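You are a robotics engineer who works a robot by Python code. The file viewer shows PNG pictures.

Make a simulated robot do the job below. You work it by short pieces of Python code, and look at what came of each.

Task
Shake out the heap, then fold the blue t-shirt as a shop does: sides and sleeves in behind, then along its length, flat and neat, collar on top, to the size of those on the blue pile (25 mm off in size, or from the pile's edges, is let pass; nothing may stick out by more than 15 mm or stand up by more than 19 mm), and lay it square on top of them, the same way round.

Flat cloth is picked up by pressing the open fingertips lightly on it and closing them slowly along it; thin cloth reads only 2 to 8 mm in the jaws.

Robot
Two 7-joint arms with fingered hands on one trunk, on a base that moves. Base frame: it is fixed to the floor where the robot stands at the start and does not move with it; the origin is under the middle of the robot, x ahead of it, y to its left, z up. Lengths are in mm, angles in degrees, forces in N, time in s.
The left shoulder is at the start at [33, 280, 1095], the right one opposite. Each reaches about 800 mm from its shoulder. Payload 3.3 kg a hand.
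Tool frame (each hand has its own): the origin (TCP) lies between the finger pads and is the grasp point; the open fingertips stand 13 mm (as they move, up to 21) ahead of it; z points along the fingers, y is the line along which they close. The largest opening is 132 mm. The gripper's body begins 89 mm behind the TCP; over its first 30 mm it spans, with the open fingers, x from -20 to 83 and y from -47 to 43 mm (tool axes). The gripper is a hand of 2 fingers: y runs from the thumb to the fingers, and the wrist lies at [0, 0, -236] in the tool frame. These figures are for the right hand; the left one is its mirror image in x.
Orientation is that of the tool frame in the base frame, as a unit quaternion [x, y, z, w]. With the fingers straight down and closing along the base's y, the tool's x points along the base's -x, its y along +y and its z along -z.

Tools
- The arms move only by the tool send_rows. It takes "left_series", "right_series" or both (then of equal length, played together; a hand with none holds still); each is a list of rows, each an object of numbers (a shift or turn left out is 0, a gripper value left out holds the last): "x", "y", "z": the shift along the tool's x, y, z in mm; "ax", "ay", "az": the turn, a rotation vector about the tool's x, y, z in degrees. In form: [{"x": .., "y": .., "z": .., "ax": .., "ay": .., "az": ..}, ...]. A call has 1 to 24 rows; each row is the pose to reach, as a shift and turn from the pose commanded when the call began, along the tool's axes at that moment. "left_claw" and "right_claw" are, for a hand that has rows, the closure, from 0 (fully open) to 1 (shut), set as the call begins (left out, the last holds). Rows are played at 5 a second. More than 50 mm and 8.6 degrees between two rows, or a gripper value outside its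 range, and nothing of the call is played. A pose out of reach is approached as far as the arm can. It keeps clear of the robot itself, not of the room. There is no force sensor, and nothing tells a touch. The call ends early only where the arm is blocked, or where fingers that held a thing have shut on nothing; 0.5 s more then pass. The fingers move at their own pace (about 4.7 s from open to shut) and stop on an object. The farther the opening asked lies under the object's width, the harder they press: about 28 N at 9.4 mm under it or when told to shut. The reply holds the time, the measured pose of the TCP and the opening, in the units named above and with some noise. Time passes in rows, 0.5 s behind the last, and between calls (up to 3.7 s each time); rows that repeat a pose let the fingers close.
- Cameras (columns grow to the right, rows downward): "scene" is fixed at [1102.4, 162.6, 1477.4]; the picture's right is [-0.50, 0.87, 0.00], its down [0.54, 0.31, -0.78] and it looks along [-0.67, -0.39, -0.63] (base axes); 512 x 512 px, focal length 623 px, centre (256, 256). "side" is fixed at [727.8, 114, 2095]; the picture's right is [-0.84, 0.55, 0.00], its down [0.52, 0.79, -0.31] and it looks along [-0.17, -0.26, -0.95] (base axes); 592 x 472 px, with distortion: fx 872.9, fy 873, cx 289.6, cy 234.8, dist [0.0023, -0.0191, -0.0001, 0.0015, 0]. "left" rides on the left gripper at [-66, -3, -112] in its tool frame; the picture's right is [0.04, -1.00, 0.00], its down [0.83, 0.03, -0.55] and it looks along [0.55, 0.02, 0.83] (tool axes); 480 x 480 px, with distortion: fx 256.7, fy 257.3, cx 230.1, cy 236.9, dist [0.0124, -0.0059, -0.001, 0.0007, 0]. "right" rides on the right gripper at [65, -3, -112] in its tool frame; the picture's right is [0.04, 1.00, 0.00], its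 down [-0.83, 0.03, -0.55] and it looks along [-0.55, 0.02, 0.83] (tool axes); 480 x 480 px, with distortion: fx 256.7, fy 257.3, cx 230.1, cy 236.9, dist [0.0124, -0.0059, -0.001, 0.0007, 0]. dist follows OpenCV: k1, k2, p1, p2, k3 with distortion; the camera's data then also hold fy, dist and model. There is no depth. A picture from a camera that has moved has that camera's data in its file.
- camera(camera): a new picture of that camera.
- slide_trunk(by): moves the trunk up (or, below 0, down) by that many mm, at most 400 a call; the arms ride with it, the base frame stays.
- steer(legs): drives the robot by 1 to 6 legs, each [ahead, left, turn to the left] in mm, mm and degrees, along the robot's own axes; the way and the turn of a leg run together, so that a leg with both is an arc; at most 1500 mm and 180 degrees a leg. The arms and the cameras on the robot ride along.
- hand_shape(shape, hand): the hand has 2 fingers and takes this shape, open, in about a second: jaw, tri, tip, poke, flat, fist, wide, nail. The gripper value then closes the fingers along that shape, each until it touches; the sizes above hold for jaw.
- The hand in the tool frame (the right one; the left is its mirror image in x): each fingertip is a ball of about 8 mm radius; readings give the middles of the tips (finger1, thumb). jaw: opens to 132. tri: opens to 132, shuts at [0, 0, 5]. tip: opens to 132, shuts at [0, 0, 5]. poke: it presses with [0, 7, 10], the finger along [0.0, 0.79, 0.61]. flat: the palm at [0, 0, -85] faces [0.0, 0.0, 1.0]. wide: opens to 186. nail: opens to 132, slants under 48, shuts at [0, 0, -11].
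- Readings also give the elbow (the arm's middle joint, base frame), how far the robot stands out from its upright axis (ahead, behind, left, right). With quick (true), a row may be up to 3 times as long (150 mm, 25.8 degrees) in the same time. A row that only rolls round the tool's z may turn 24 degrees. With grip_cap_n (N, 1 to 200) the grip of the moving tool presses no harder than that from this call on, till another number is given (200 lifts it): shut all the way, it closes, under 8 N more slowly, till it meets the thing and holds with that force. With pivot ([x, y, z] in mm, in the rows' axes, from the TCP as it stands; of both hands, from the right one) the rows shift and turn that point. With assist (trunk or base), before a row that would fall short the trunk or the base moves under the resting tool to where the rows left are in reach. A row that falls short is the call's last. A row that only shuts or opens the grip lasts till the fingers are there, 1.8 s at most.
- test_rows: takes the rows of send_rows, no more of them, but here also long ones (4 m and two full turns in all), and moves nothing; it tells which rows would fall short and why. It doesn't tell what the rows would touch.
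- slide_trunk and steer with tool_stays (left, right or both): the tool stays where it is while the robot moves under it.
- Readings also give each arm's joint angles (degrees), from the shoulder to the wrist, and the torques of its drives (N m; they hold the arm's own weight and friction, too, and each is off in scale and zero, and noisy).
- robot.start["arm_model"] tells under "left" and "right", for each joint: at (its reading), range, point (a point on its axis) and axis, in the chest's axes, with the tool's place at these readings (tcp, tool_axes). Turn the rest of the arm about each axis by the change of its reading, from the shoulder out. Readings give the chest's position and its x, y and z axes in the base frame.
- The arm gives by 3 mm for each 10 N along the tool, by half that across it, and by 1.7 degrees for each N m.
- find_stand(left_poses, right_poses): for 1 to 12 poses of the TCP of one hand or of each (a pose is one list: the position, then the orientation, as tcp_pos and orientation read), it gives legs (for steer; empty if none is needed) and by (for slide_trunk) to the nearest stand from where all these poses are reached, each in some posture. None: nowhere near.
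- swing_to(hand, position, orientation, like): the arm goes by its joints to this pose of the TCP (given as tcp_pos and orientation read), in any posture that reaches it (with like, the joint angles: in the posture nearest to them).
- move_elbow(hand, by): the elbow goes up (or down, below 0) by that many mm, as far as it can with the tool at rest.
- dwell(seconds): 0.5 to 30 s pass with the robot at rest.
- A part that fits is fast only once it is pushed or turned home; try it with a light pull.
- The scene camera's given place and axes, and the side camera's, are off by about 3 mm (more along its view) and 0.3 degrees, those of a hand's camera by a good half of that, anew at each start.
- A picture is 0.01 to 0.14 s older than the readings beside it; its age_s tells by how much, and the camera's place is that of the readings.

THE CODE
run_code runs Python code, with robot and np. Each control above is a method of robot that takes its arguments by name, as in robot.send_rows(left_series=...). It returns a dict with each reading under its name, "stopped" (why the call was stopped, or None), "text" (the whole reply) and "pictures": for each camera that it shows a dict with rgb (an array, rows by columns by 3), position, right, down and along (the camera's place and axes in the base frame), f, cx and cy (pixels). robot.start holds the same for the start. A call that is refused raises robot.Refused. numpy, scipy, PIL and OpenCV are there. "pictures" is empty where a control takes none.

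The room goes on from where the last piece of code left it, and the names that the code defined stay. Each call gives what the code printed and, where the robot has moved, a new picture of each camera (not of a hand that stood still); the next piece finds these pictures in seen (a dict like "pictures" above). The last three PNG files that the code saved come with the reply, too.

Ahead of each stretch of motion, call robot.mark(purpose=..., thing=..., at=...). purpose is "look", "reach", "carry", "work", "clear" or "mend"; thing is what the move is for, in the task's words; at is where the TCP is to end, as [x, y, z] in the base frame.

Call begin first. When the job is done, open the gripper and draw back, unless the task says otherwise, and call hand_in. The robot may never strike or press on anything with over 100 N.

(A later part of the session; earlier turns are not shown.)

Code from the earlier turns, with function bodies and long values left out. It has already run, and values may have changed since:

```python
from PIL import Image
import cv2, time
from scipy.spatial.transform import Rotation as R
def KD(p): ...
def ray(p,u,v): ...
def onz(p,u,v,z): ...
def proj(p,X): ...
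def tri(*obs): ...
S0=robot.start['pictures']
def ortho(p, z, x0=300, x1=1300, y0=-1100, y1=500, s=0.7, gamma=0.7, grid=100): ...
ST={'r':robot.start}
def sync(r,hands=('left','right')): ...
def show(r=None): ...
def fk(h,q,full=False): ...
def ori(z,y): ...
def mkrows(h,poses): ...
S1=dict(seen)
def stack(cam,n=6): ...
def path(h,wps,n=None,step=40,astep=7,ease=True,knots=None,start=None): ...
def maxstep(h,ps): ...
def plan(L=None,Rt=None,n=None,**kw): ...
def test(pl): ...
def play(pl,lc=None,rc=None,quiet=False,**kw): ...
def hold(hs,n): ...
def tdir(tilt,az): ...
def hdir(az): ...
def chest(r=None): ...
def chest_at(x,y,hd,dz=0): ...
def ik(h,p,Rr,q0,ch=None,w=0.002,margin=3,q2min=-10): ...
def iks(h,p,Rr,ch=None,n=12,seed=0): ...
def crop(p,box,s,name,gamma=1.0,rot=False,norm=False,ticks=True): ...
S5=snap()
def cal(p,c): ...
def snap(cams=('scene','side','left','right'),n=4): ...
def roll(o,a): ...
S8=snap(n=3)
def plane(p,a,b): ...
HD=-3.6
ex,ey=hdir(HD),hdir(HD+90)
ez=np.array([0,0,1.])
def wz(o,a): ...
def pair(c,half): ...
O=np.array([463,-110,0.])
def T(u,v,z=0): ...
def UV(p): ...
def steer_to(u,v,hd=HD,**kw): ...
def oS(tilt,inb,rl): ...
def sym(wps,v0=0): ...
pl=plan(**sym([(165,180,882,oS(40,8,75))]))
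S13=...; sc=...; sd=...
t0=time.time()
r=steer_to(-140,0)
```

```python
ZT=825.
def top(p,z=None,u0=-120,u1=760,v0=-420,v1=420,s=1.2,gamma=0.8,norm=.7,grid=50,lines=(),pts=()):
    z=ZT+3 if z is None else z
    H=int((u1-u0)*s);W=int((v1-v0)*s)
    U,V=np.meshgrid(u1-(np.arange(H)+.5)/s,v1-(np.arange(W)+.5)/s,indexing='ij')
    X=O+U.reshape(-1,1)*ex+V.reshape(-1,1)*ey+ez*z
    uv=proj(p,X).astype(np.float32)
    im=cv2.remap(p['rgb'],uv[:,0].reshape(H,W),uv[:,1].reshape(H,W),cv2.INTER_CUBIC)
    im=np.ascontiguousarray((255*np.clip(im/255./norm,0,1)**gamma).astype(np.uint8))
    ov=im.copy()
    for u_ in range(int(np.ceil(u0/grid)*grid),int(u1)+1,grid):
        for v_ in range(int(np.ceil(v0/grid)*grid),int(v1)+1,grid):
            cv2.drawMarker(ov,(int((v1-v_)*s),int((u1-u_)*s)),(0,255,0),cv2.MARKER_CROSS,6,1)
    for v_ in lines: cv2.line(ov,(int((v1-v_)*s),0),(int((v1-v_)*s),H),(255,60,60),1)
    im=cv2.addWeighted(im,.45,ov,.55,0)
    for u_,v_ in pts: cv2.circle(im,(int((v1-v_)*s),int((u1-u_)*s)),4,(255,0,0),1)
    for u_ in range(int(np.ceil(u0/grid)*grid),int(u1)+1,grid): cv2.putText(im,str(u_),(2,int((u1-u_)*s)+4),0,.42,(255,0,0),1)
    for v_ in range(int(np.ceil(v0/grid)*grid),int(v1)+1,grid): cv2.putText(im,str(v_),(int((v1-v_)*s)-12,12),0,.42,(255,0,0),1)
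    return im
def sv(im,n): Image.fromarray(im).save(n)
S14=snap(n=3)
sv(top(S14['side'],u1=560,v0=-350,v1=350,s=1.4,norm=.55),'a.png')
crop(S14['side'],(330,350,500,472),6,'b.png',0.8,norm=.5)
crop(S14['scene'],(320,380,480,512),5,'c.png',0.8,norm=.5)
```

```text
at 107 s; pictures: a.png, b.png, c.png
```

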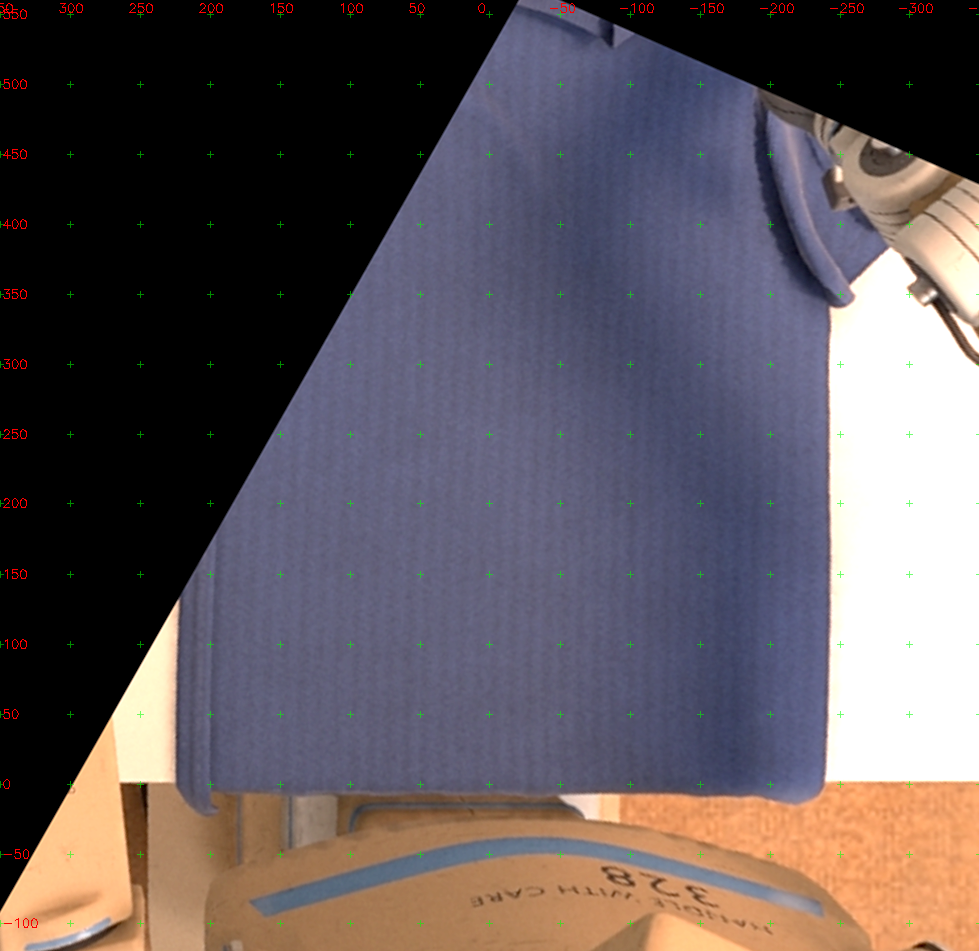

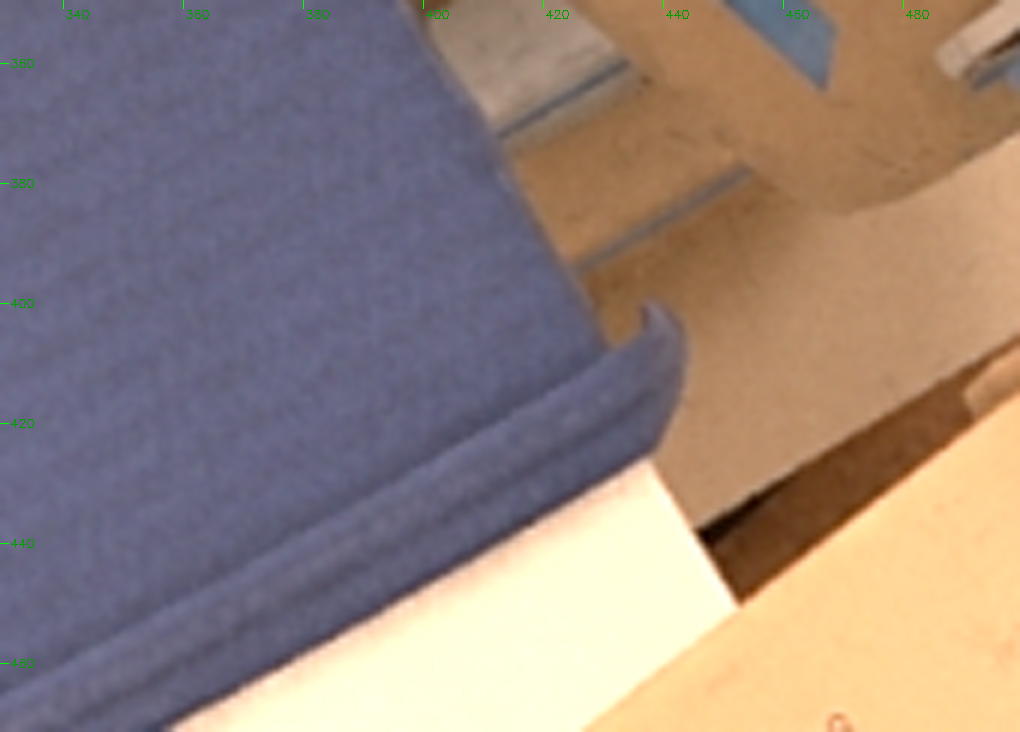

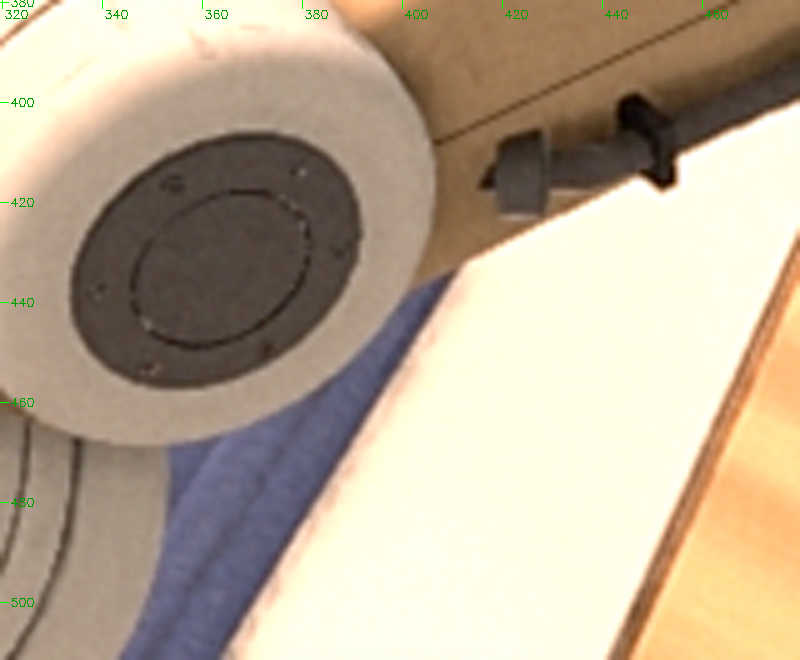

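```python
pA=plan(**sym([(580,180,850,oS(46,8,75))],v0=-5),step=15)
r=test(pA)
if 'every row' in r['text']:
    t0=time.time()
    robot.mark(purpose='work',thing="lay the t-shirt face down on the table",at=T(580,175,850).round().tolist())
    r=play(pA);print(r['left_fingertips'],r['right_fingertips'],time.time()-t0)
    pB=plan(**sym([(582,179,851,oS(47,8,75)),(612,165,870,oS(60,9,80)),(585,175,950,oS(52,8,85)),(410,190,1040,oS(12,8,90))],v0=-5),n=22,knots=[.18,.42,.6,1],ease=False)
    test(pB)
```

```text
TEST 6 rows: every row is in reach
left fingertips at the last pose, as now bent (base frame): [[1055.0, 18.0, 845.0], [1058.0, 34.0, 847.0]]
right fingertips at the last pose, as now bent (base frame): [[1033.0, -322.0, 845.0], [1034.0, -337.0, 847.0]]
t 108.5 stopped None base [321.9, -105.9, -3.8] chest [342.0, -106.7, 1100.1] [0.9958, -0.0639, -0.0656]
  left [1052.1, 28.1, 850.5] z [ 0.7  -0.15 -0.7 ] y [-0.25 -0.97 -0.04] w 0.0 q [95.6, 10.9, -107.4, 46.6, -38.8, -10.3, 25.9] elb [666.0, 182.0, 1102.0]
  right [1029.9, -331.3, 851.0] z [ 0.72  0.06 -0.7 ] y [-0.13  0.99 -0.05] w 0.0 q [95.5, 10.7, -107.2, 46.1, -38.8, -10.2, 25.5] elb [627.0, -433.0, 1102.0]
  err left [-0.7 -0.1  0.5] 0.4
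  err right [-0.3 -0.2  1. ] 0.4
[[-0.2, 9.5, 6.7], [-0.1, -7.0, 7.1]] [[0.1, 8.7, 6.6], [-0.3, -6.2, 7.1]] 37.11894106864929
TEST 22 rows: every row is in reach
left fingertips at the last pose, as now bent (base frame): [[884.0, 40.0, 1034.0], [885.0, 56.0, 1034.0]]
right fingertips at the last pose, as now bent (base frame): [[861.0, -321.0, 1034.0], [860.0, -336.0, 1034.0]]
at 110 s; pictures: scene, right, left, side
```

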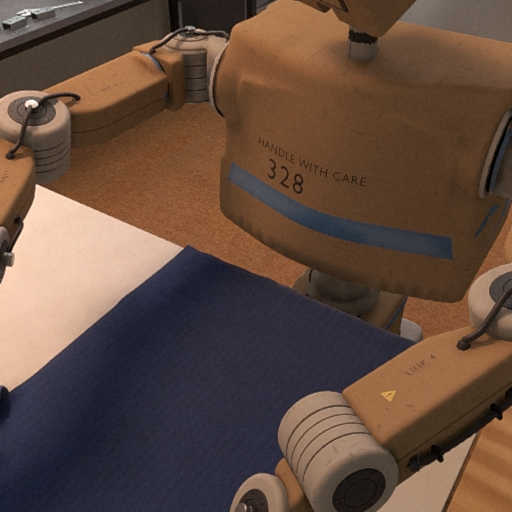

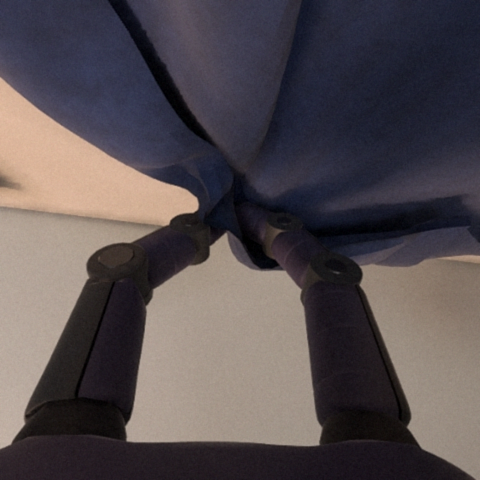

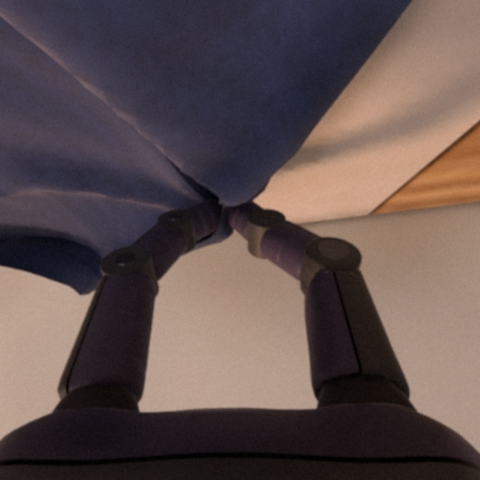

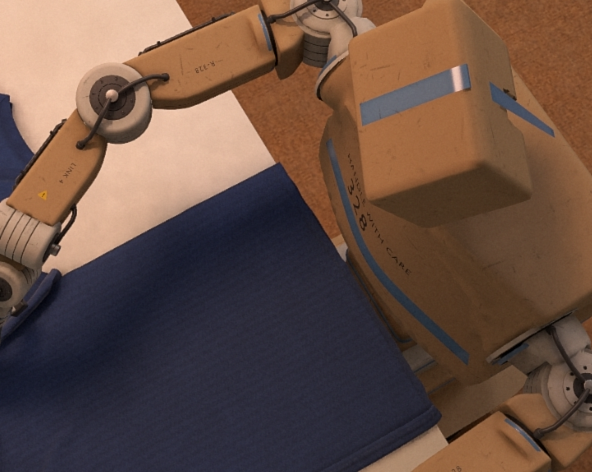

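```python
t0=time.time()
robot.mark(purpose='clear',thing="t-shirt's shoulders",at=T(612,160,870).round().tolist())
r=play({h:p[:10] for h,p in pB.items()},lc=0.55,rc=0.55);print(r['left_fingertips'],r['right_fingertips'],time.time()-t0)
```

```text
t 112.2 stopped None base [321.9, -105.9, -3.8] chest [342.0, -106.7, 1100.1] [0.9958, -0.0639, -0.0655]
  left [1082.0, 12.2, 879.3] z [ 0.83 -0.18 -0.52] y [-0.14 -0.98  0.11] w 60.3 q [91.8, 12.7, -103.5, 49.2, -25.6, -19.9, 30.2] elb [665.0, 190.0, 1085.0]
  right [1061.0, -318.6, 879.4] z [ 0.85  0.07 -0.52] y [-0.02  0.99  0.11] w 60.3 q [91.7, 12.5, -103.1, 48.9, -25.8, -19.7, 29.9] elb [625.0, -442.0, 1085.0]
  err left [-0.4  0.2  0.1] 0.1
  err right [-0.6  0.2  0.2] 0.3
[[1.0, 38.5, 4.9], [0.3, -38.8, 5.4]] [[0.3, 38.4, 6.4], [0.3, -38.9, 5.6]] 50.45165228843689
at 112 s; pictures: scene, right, left, side
```

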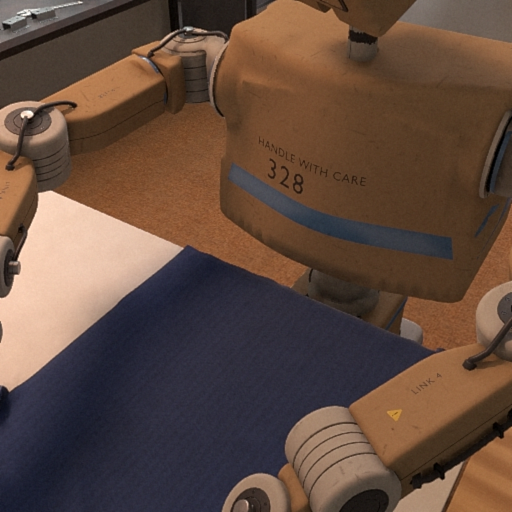

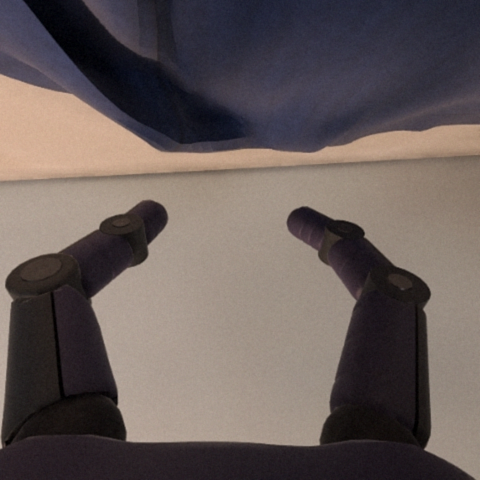

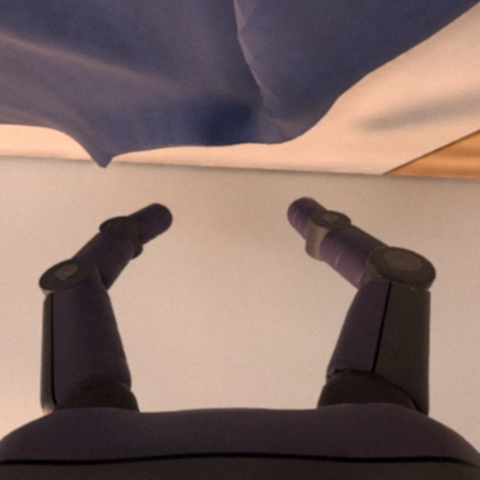

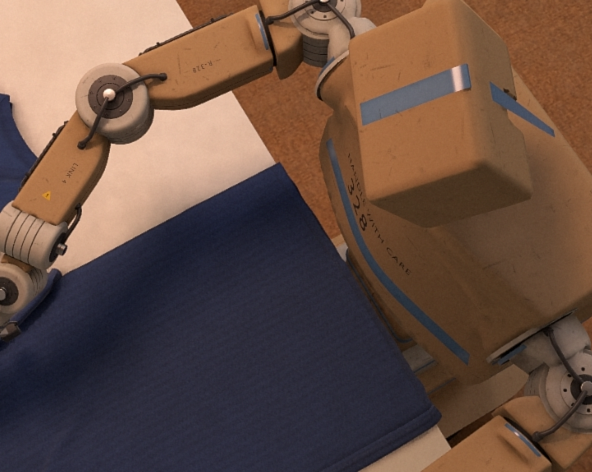

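```python
pl=plan(**sym([(565,180,955,oS(48,6,85)),(385,235,1030,oS(8,0,90))],v0=-5))
r=test(pl)
if 'every row' in r['text']:
    t0=time.time()
    robot.mark(purpose='reach',thing="t-shirt's sleeves",at=T(385,230,1030).round().tolist())
    r=play(pl);print(time.time()-t0)
    S15=snap(n=4)
    sv(top(S15['left'],u0=250,u1=760,v0=-150,v1=420,s=1.7,norm=.7),'a.png')
    sv(top(S15['right'],u0=250,u1=760,v0=-420,v1=150,s=1.7,norm=.6),'b.png')
```

```text
TEST 10 rows: every row is in reach
left fingertips at the last pose, as now bent (base frame): [[859.0, 58.0, 1026.0], [864.0, 134.0, 1026.0]]
right fingertips at the last pose, as now bent (base frame): [[834.0, -336.0, 1025.0], [829.0, -413.0, 1025.0]]
t 115.5 stopped None base [321.9, -105.9, -3.8] chest [341.2, -106.7, 1099.4] [0.9958, -0.0639, -0.0652]
  left [860.7, 95.6, 1030.0] z [ 0.14 -0.01 -0.99] y [-0.06 -1.   -0.  ] w 60.3 q [133.7, 3.0, -133.5, 48.1, -83.8, 50.1, 35.1] elb [608.0, 151.9, 1273.0]
  right [831.5, -373.4, 1029.9] z [ 0.14 -0.01 -0.99] y [ 0.06  1.   -0.  ] w 60.3 q [133.6, 2.3, -135.1, 47.3, -83.2, 51.7, 34.6] elb [574.0, -394.0, 1272.0]
  err left [-1.   0.2  0. ] 0.3
  err right [-0.7  0.3 -0.1] 0.2
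3.580212116241455
at 116 s; pictures: scene, right, left, side, a.png, b.png
```

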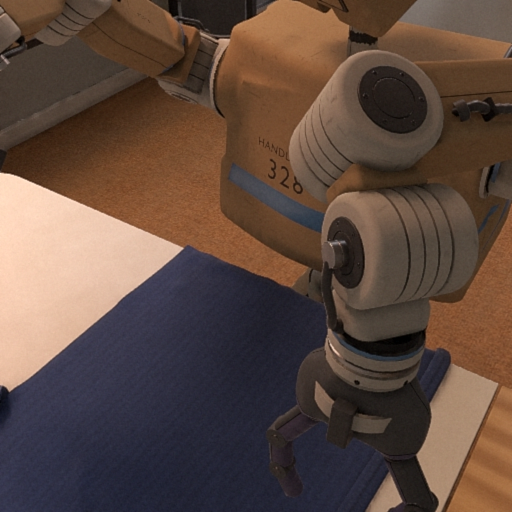

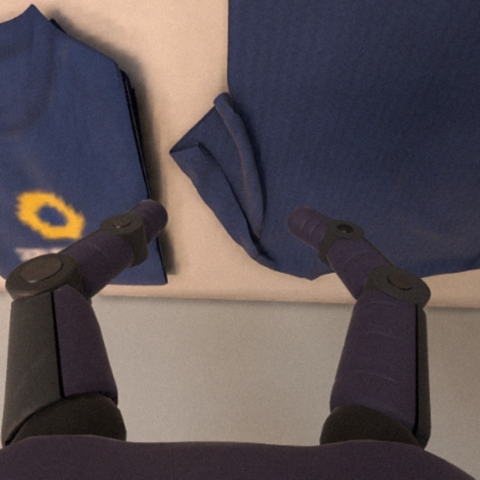

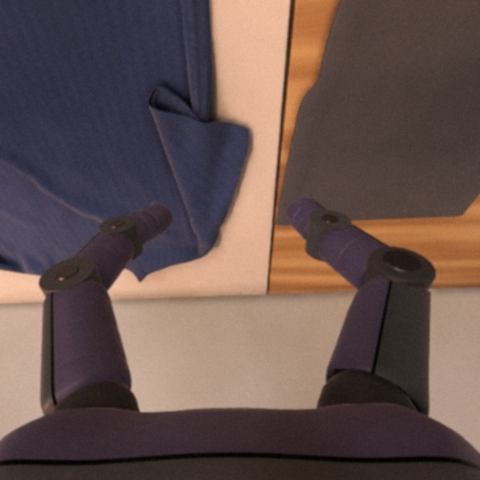

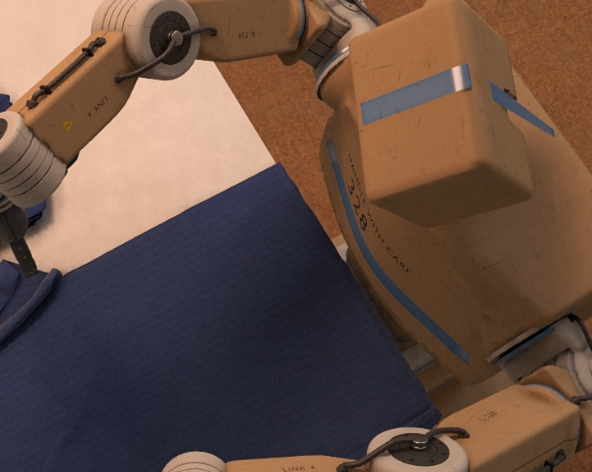

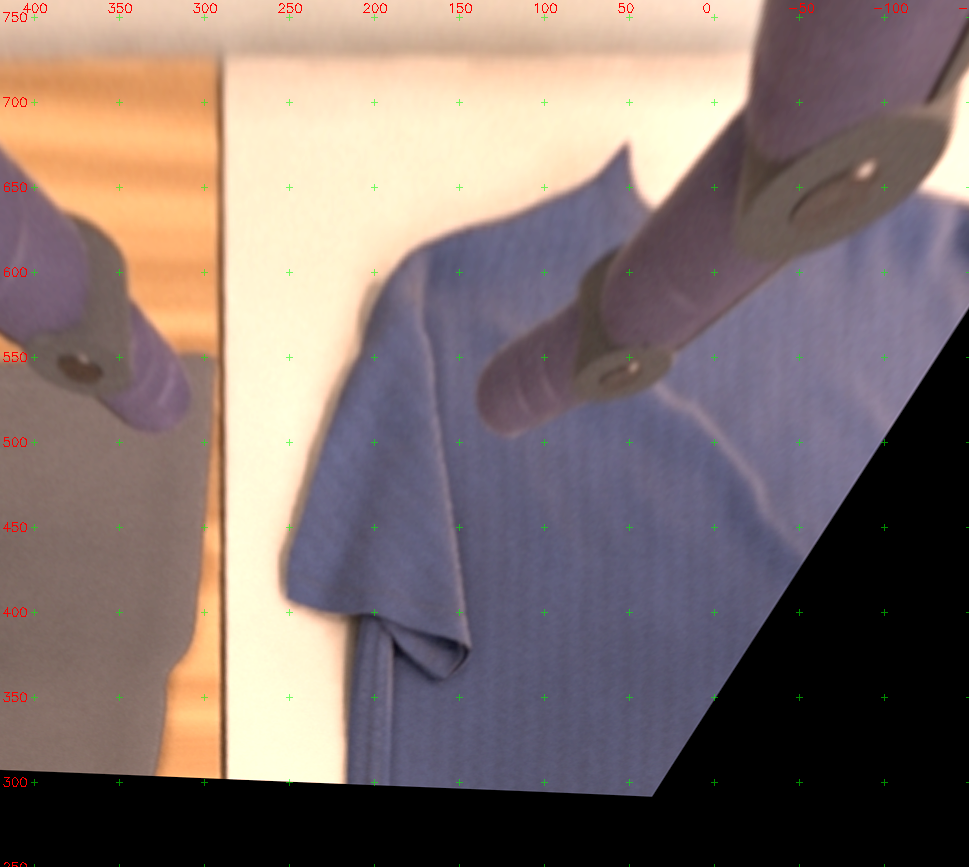

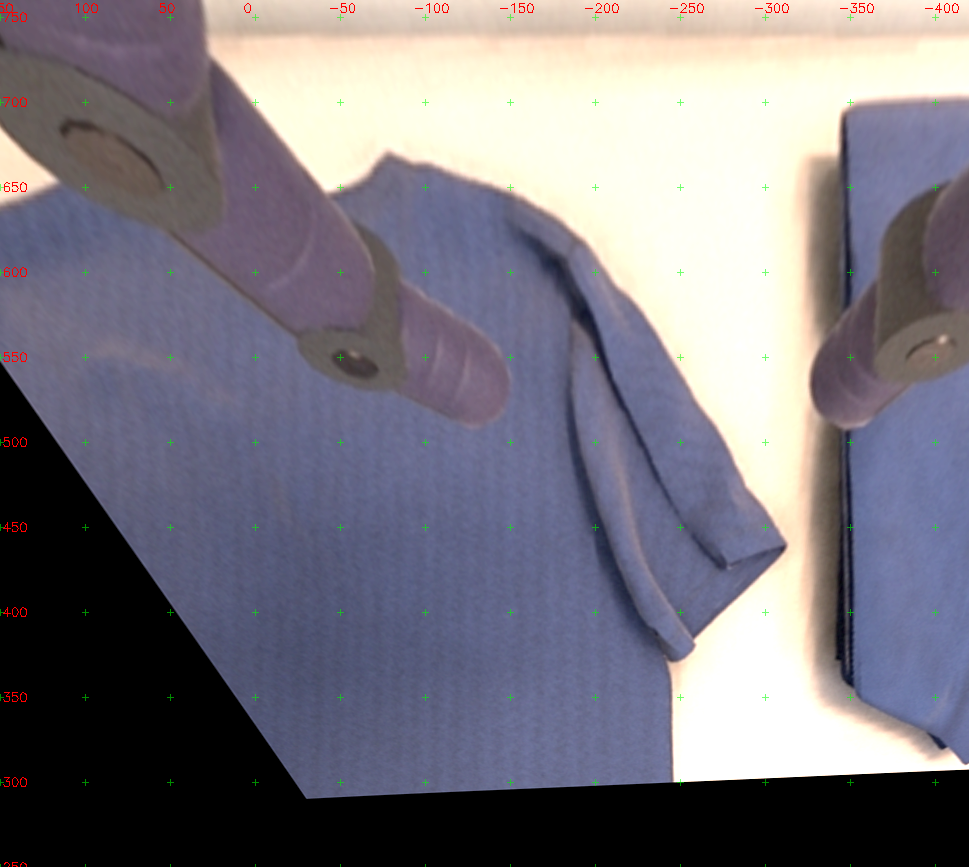

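```python
crop(S15['left'],(110,40,270,290),4.5,'a.png',0.9,rot=True,norm=.5)
crop(S15['right'],(150,60,320,290),4.8,'b.png',0.9,rot=True,norm=.5)
sc,sd,lf,rt=[S15[k] for k in ('scene','side','left','right')]
crop(sd,(0,230,100,370),7,'c.png',0.9,norm=.5)
for nm,X in [('R pleat end',tri((rt,224,93),(sd,57,270))),('pile tip L',tri((rt,33,5),(cal(S1['side'],'side'),50.5,167),(S1['right'],202.2,283.8),(S5['left'],348,225))),
  ('pile far L',tri((rt,166,284),(S1['right'],230.5,389.2),(S5['left'],250,145))),('pile sh L',tri((rt,120,68),(S1['right'],234.2,304.7),(S5['left'],318,223))),
  ('pile far R',tri((S1['right'],127,388),(S5['left'],323,112))),('pile sh R',tri((S1['right'],93,305.5),(S5['left'],401,177))),('pile tip R',tri((S1['right'],125.8,285.8),(S5['left'],392,197),(cal(S1['side'],'side'),9.7,95.5)))]:
    print(nm,X,UV(X[0]).round())
```

```text
R pleat end (array([ 817.9, -380.9,  842.1]), [2.9, 2.9]) [ 371. -248.  842.]
pile tip L (array([ 749.3, -535.3,  840.8]), [3.3, 0.1, 4.4, 4.5]) [ 312. -406.  841.]
pile far L (array([1096. , -486.4,  860.5]), [0.4, 0.2, 0.2]) [ 655. -336.  860.]
pile sh L (array([ 792.5, -473.3,  852.1]), [1.6, 1.6, 2.3]) [ 352. -342.  852.]
pile far R (array([1083.3, -751.2,  860.3]), [0.3, 0.3]) [ 659. -601.  860.]
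pile sh R (array([ 779.5, -742.8,  856.4]), [1.4, 1.4]) [ 356. -612.  856.]
pile tip R (array([ 746.8, -679. ,  844.5]), [3.7, 5.1, 1.9]) [ 319. -550.  844.]
at 116 s; pictures: a.png, b.png, c.png
```

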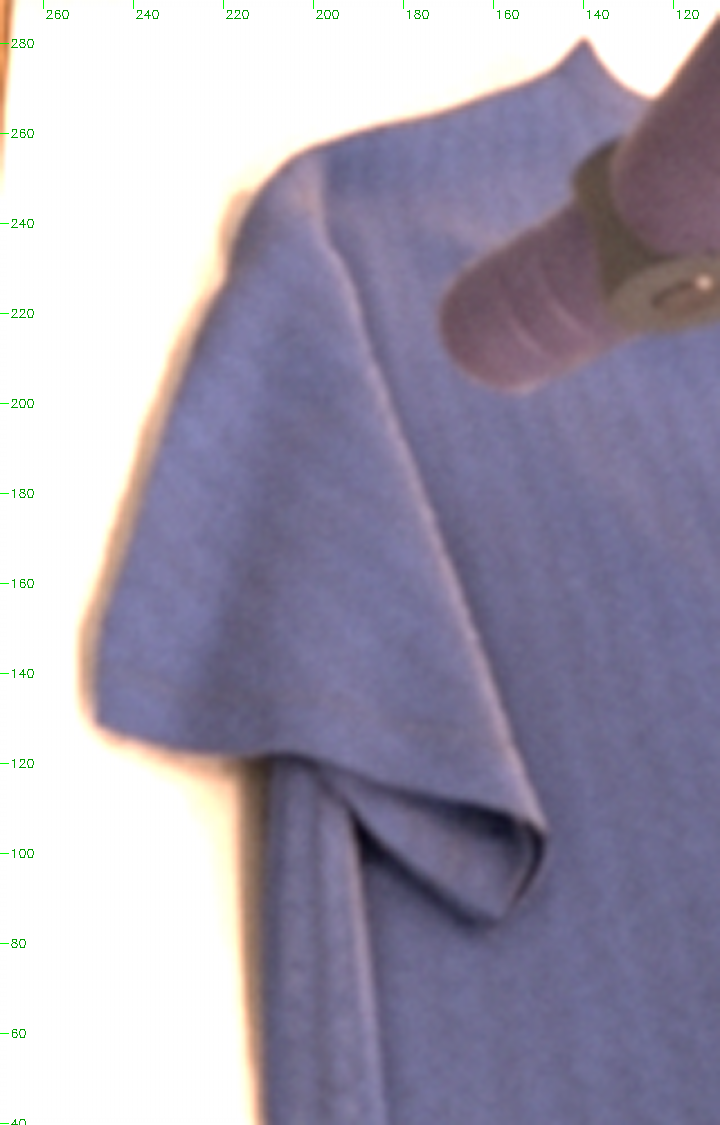

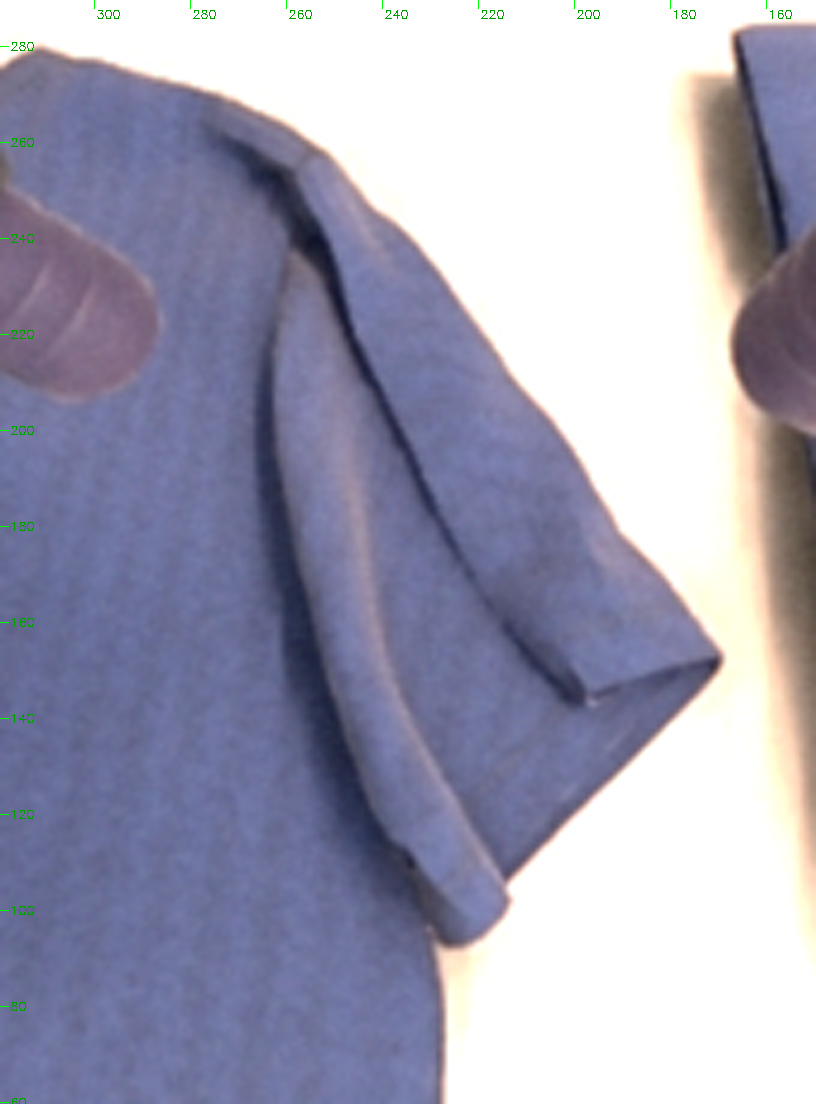

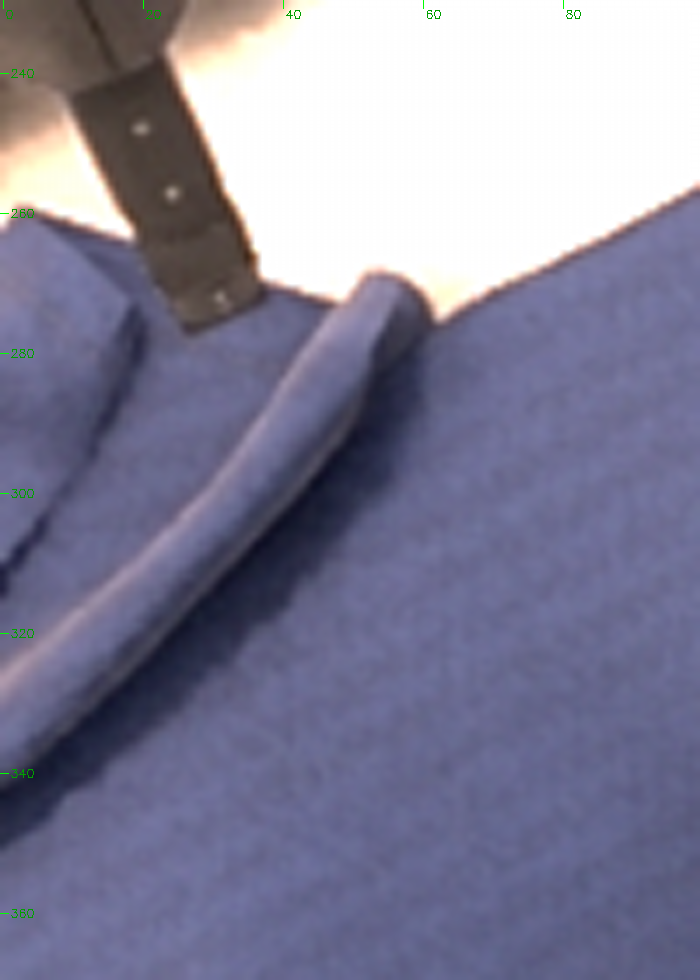

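```python
from scipy.ndimage import map_coordinates, gaussian_filter
def edge_pts(p,us,z=825,axis='front',rng=9,sign=1,ch=2,c0=0):
    g=gaussian_filter(p['rgb'][:,:,ch].astype(float),0.7);out=[]
    for s_ in us:
        a,b=(T(c0-1,s_,z),T(c0+1,s_,z)) if axis=='front' else (T(s_,c0+1,z),T(s_,c0-1,z))
        A,B=proj(p,[a,b]);d=(B-A)/np.linalg.norm(B-A);c=(A+B)/2
        if not(8<c[0]<g.shape[1]-8 and 8<c[1]<g.shape[0]-8): continue
        t=np.arange(-rng,rng,.1);val=map_coordinates(g,[c[1]+t*d[1],c[0]+t*d[0]],order=3,mode='nearest')
        gr=sign*np.gradient(val);i=np.argmax(gr)
        if gr[i]>1.0: out.append(c+t[i]*d)
    return out
views={'S1L':(S1['left'],np.arange(-400,100,25)),'S1R':(S1['right'],np.arange(-700,-100,25)),'S0R':(S0['right'],np.arange(-270,130,25)),'S5R':(S5['right'],np.arange(0,280,20)),'S8R':(S8['right'],np.arange(-350,200,25)),'S6L':(None,None),'side':(cal(S0['side'],'side'),np.arange(-550,280,25)),'scene':(cal(S0['scene'],'scene'),np.arange(-550,100,25))}
for k,(p,vs) in views.items():
    if p is None: continue
    e=edge_pts(p,vs)
    row=[]
    for z in (815,820,825,830):
        q=np.array([UV(onz(p,*x,z)) for x in e]);row.append(round(float(np.median(q[:,0])),1))
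    print(k,len(e),'cam',UV(p['position']).round(),'u at z=815..830',row,'spread',np.percentile(q[:,0],[20,80]).round(1))
```

```text
S1L 20 cam [ 156. -137. 1196.] u at z=815..830 [-3.7, -1.6, 0.5, 2.6] spread [2.1 3.5]
S1R 21 cam [ -37. -366. 1198.] u at z=815..830 [-3.2, -3.6, -4.1, -4.5] spread [-6.3 -3.8]
S0R 16 cam [-238. -107. 1198.] u at z=815..830 [0.6, -2.5, -5.6, -8.7] spread [-8.9 -8.6]
S5R 14 cam [ -18. -431. 1141.] u at z=815..830 [-6.6, -6.8, -7.0, -7.1] spread [-7.6 -6.8]
S8R 19 cam [ 125. -283. 1570.] u at z=815..830 [-5.5, -4.6, -3.8, -2.9] spread [-3.5 -2.2]
side 34 cam [ 250.  240. 2095.] u at z=815..830 [-0.5, 0.5, 1.4, 2.4] spread [1.8 2.8]
scene 26 cam [ 621.  312. 1477.] u at z=815..830 [-4.2, 0.5, 5.2, 9.9] spread [ 8.6 11.2]
at 116 s; pictures: none, as the robot has not moved
```

```python
ZT=822.
def oT(tilt,az,yaz): return ori(tdir(tilt,HD+az),hdir(HD+yaz))
def oY(tilt,yaz,sgn=-1):  # closing axis level at azimuth yaz, lean across it
    return ori(tdir(tilt,HD+yaz+90*sgn),hdir(HD+yaz))
far=[(T(415,240,832),oY(36,138)),(T(455,275,885),oT(50,50,128)),(T(480,220,965),oT(45,45,110)),(T(482,127,992),oT(30,40,100)),(T(482,20,945),oT(22,40,95)),(T(482,-35,850),oT(20,50,92))]
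near=[(T(40,205,832),oT(0,0,-90)),(T(40,190,855),oT(0,0,-90)),(T(40,165,878),oT(3,90,-90)),(T(40,130,888),oT(6,90,-90)),(T(40,95,872),oT(8,90,-90)),(T(40,80,850),oT(8,90,-90))]
def stance_err(ub,vb,th,dz,tr,verbose=False):
    b=T(ub,vb);ch=chest_at(b[0],b[1],HD+th,dz);worst=0
    for h,w in tr.items():
        q=np.array(ST['r'][h+'_joint angles'])
        for p,o in w:
            q,e=ik(h,p,o,q,ch,q2min=-11);worst=max(worst,e)
            if verbose: print(h,(ch[1].T@(p-ch[0])).round(),round(e,1),q.round())
    return worst
for ub in (-150,):
  for vb in (-170,-130,-90):
    print(ub,vb,[(th,round(stance_err(ub,vb,th,20,{'left':near,'right':far}),1)) for th in (40,50,60)])
```

```text
-150 -170 [(40, np.float64(17.4)), (50, np.float64(6.9)), (60, np.float64(33.0))]
-150 -130 [(40, np.float64(0.2)), (50, np.float64(23.1)), (60, np.float64(47.3))]
-150 -90 [(40, np.float64(19.5)), (50, np.float64(41.1)), (60, np.float64(63.4))]
at 116 s; pictures: none, as the robot has not moved
```

```python
for vb in (-150,-130,-110,-90):
    print(vb,[(th,round(stance_err(-150,vb,th,10,{'left':near,'right':far}),1)) for th in (30,35,40,45)])
stance_err(-150,-130,39,10,{'left':near,'right':far},True)
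def remap(w,ub,vb,th):
    x,y,h=ST['r']['robot x, y, heading'];b=T(ub,vb);Rz=R.from_euler('z',h-(HD+th),degrees=True)
    return [(Rz.apply(p-b)+np.array([x,y,0]),Rz*o) for p,o in w]
def vtest(tr,ub,vb,th):
    r=robot.test_rows(**{h+'_series':mkrows(h,remap(w,ub,vb,th)) for h,w in tr.items()});print((ub,vb,th),r['text'].split('left fingertips')[0][:700])
upN=[(T(40,205,950),near[0][1])];upF=[(T(400,235,950),far[0][1])]
for st in [(-150,-130,39),(-150,-145,42),(-150,-115,36)]:
    vtest({'left':upN+near,'right':upF+far},*st)
```

```text
-150 [(30, np.float64(51.0)), (35, np.float64(26.2)), (40, np.float64(18.2)), (45, np.float64(1.9))]
-130 [(30, np.float64(36.1)), (35, np.float64(30.7)), (40, np.float64(0.0)), (45, np.float64(10.7))]
-110 [(30, np.float64(22.5)), (35, np.float64(18.7)), (40, np.float64(8.8)), (45, np.float64(19.8))]
-90 [(30, np.float64(27.8)), (35, np.float64(8.2)), (40, np.float64(18.6)), (45, np.float64(29.4))]
left [ 358.  142. -251.] 0.0 [ 113.   15. -108.  109.  -72.   13.   54.]
left [ 347.  130. -229.] 0.0 [ 116.   14. -106.  110.  -73.   16.   57.]
left [ 329.  110. -207.] 0.0 [ 119.    9. -102.  112.  -76.   19.   64.]
left [ 307.   83. -198.] 0.0 [121.   1. -99. 113. -77.  20.  72.]
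left [ 286.   56. -216.] 0.0 [120.  -7. -99. 112. -77.  19.  79.]
left [ 278.   44. -238.] 0.0 [ 117.  -10. -100.  111.  -76.   16.   81.]
right [ 670.  -67. -230.] 0.0 [ 86. -11. -63.  17. -49. -34.  -5.]
right [ 720.  -65. -174.] 0.0 [ 85.  -6. -65.  26. -36. -31.  -2.]
right [ 700. -124.  -95.] 0.0 [ 94.   0. -55.  31. -56. -41.  16.]
right [ 641. -197.  -72.] 0.0 [104.   1. -38.  14. -76. -52.  22.]
right [ 577. -280. -123.] 27.0 [102.   9. -18.   5. -81. -70.  17.]
right [ 548. -323. -220.] 43.3 [ 93.  16. -28.   5. -81. -53.  14.]
(-150, -130, 39) every row is in reach

(-150, -145, 42) every row is in reach

(-150, -115, 36) every row is in reach
at 116 s; pictures: scene, side
```

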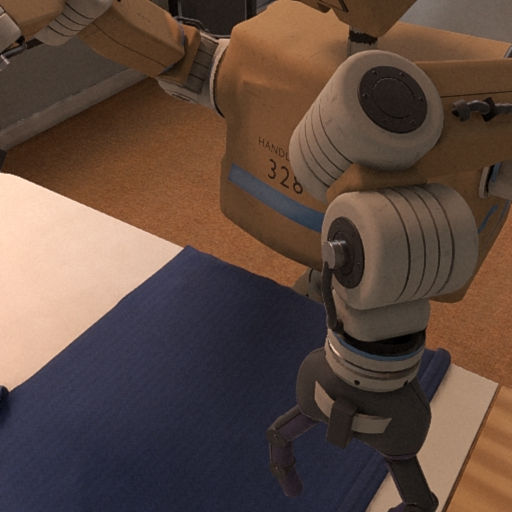

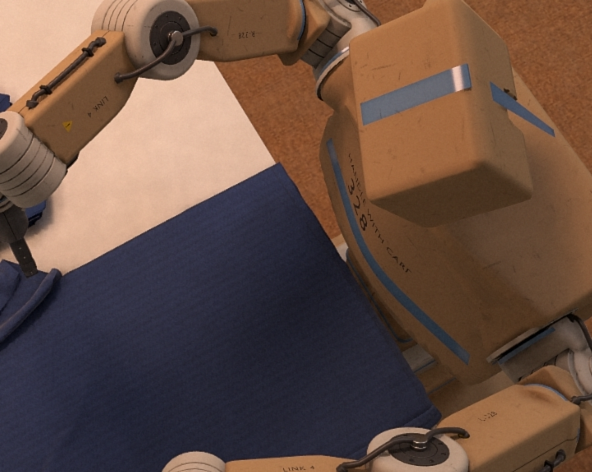

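```python
def steer_to(u,v,th=0,**kw):
    x,y,h=ST['r']['robot x, y, heading'];d=T(u,v)-np.array([x,y,0]);turn=HD+th-h
    a=h+turn/2;k=1/np.sinc(np.radians(turn)/2/np.pi)
    leg=[float(k*d@hdir(a)),float(k*d@hdir(a+90)),float(turn)];print('leg',np.round(leg,1))
    r=robot.steer(legs=[leg],**kw);sync(r)
    if r['stopped']: print(r['text'])
    x,y,h=r['robot x, y, heading'];print('base uv',UV([x,y,0]).round()[:2],round(h-HD,1))
    return r
t0=time.time()
robot.mark(purpose='reach',thing="t-shirt's left sleeve and side",at=T(400,232,905).round().tolist())
r=steer_to(-150,-135,41);show()
pl=plan(L=[(T(60,300,990),oT(3,40,-75)),(T(40,205,905),near[0][1])],Rt=[(T(420,130,990),oT(25,42,134)),(T(402,228,900),far[0][1])])
r=test(pl)
if 'every row' in r['text']:
    r=play(pl,lc=0.66,rc=0.66);print(time.time()-t0)
```

```text
leg [ -54.9 -121.6   41.2]
base uv [-145. -133.] 40.6
t 117.9 stopped None base [310.1, -233.6, 37.0] chest [320.3, -224.3, 1099.4] [0.7953, 0.6026, -0.0654]
  left [581.3, 268.5, 1029.7] z [ 0.11  0.09 -0.99] y [ 0.6 -0.8 -0. ] w 60.3 q [133.6, 3.0, -133.6, 48.0, -83.7, 50.2, 35.1] elb [354.0, 146.0, 1273.0]
  right [865.8, -106.3, 1029.8] z [ 0.11  0.08 -0.99] y [-0.61  0.79 -0.  ] w 60.3 q [133.7, 2.4, -135.0, 47.4, -83.3, 51.6, 34.6] elb [684.0, -291.0, 1272.0]
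TEST 9 rows: every row is in reach
left fingertips at the last pose, as now bent (base frame): [[513.0, 54.0, 900.0], [518.0, 129.0, 901.0]]
right fingertips at the last pose, as now bent (base frame): [[854.0, 121.0, 897.0], [907.0, 67.0, 897.0]]
t 120.9 stopped None base [310.1, -233.5, 36.9] chest [319.8, -224.3, 1099.0] [0.7957, 0.6022, -0.0652]
  left [516.1, 91.5, 905.9] z [ 0.    0.01 -1.  ] y [-0.06 -1.   -0.01] w 43.2 q [130.9, 12.6, -113.9, 107.9, -64.7, 29.7, 53.7] elb [329.0, 181.0, 1266.0]
  right [878.0, 91.8, 901.2] z [ 0.42  0.41 -0.81] y [-0.7   0.72 -0.  ] w 44.4 q [111.2, -5.1, -121.2, 49.8, -52.2, 5.7, 55.5] elb [693.0, -231.0, 1173.1]
  err left [ 0.3 -0.6  0.9] 0.4
  err right [-0.5 -0.5  1.2] 0.1
5.532395601272583
at 121 s; pictures: scene, right, left, side
```

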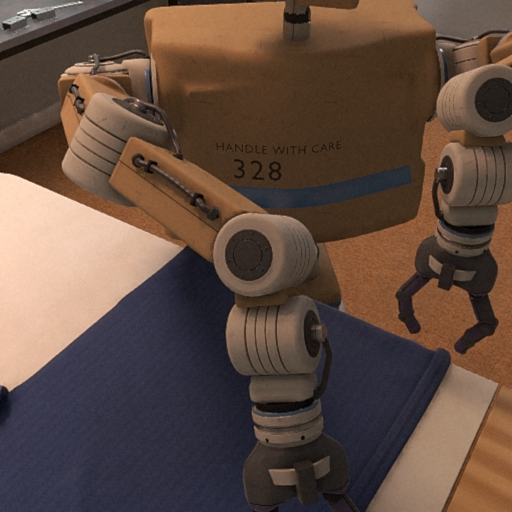

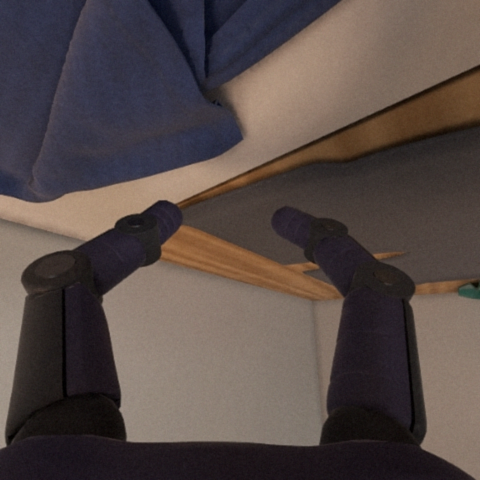

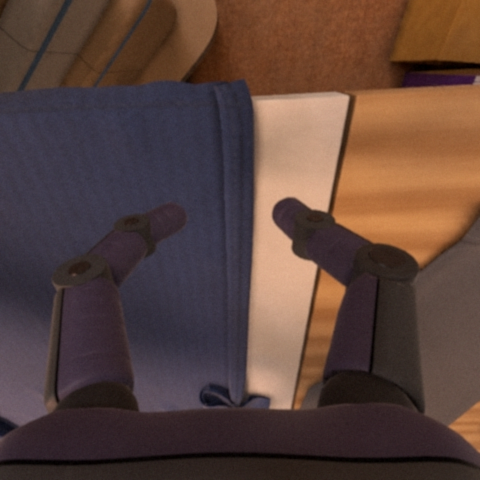

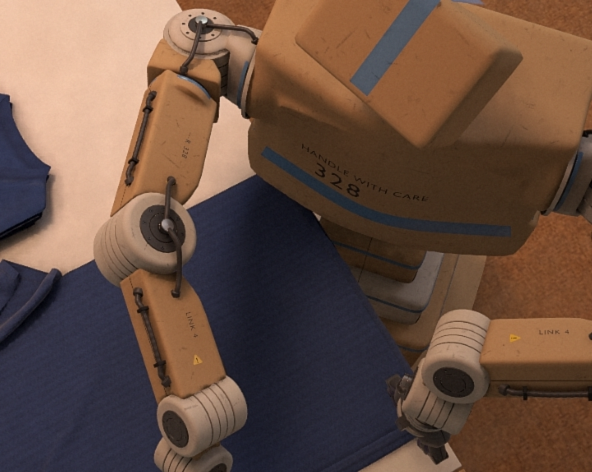

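```python
S16=snap(('left','right','scene'),4)
crop(S16['left'],(150,60,370,420),3,'a.png',0.9,rot=True,norm=.6)
crop(S16['right'],(0,0,340,220),3.2,'b.png',0.8,rot=True,norm=.45)
for nm,X in [('T',tri((S16['right'],242,137),(S15['left'],248,128))),('ridge end',tri((S16['left'],201,397),(S15['left'],148,104))),('T2',tri((S16['left'],269,402),(S15['left'],248,128),(S16['right'],242,137))),('hem corner',tri((S16['left'],246,81),(S16['scene'],447,351))),('table corner',tri((S16['left'],349,94),(S16['scene'],497,384),(cal(S0['side'],'side'),460,467)))]:
    print(nm,X,UV(X[0]).round())
for uv in [(253,120),(253,200),(250,300),(224,120),(224,200),(237,120),(237,200)]: print(uv,UV(onz(S16['left'],*uv,ZT+3)).round())
sv(top(S16['right'],z=ZT+6,u0=330,u1=640,v0=80,v1=330,s=3,norm=.5),'c.png')
```

```text
T (array([887.7, 114.1, 825.9]), [1.7, 1.7]) [410. 250. 826.]
ridge end (array([848.2,  12.7, 832.3]), [2.1, 2.1]) [377. 147. 832.]
T2 (array([887.8, 114.2, 825.8]), [0.1, 1.7, 1.7]) [410. 250. 826.]
hem corner (array([460.5, 101.8, 826.6]), [5.2, 5.2]) [-16. 211. 827.]
table corner (array([478.7, 175.1, 817.8]), [4.0, 4.4, 5.6]) [ -2. 286. 818.]
(253, 120) [  6. 221. 825.]
(253, 200) [ 66. 222. 825.]
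(250, 300) [183. 220. 825.]
(224, 120) [  5. 201. 825.]
(224, 200) [ 65. 198. 825.]
(237, 120) [  6. 210. 825.]
(237, 200) [ 66. 209. 825.]
at 121 s; pictures: a.png, b.png, c.png
```

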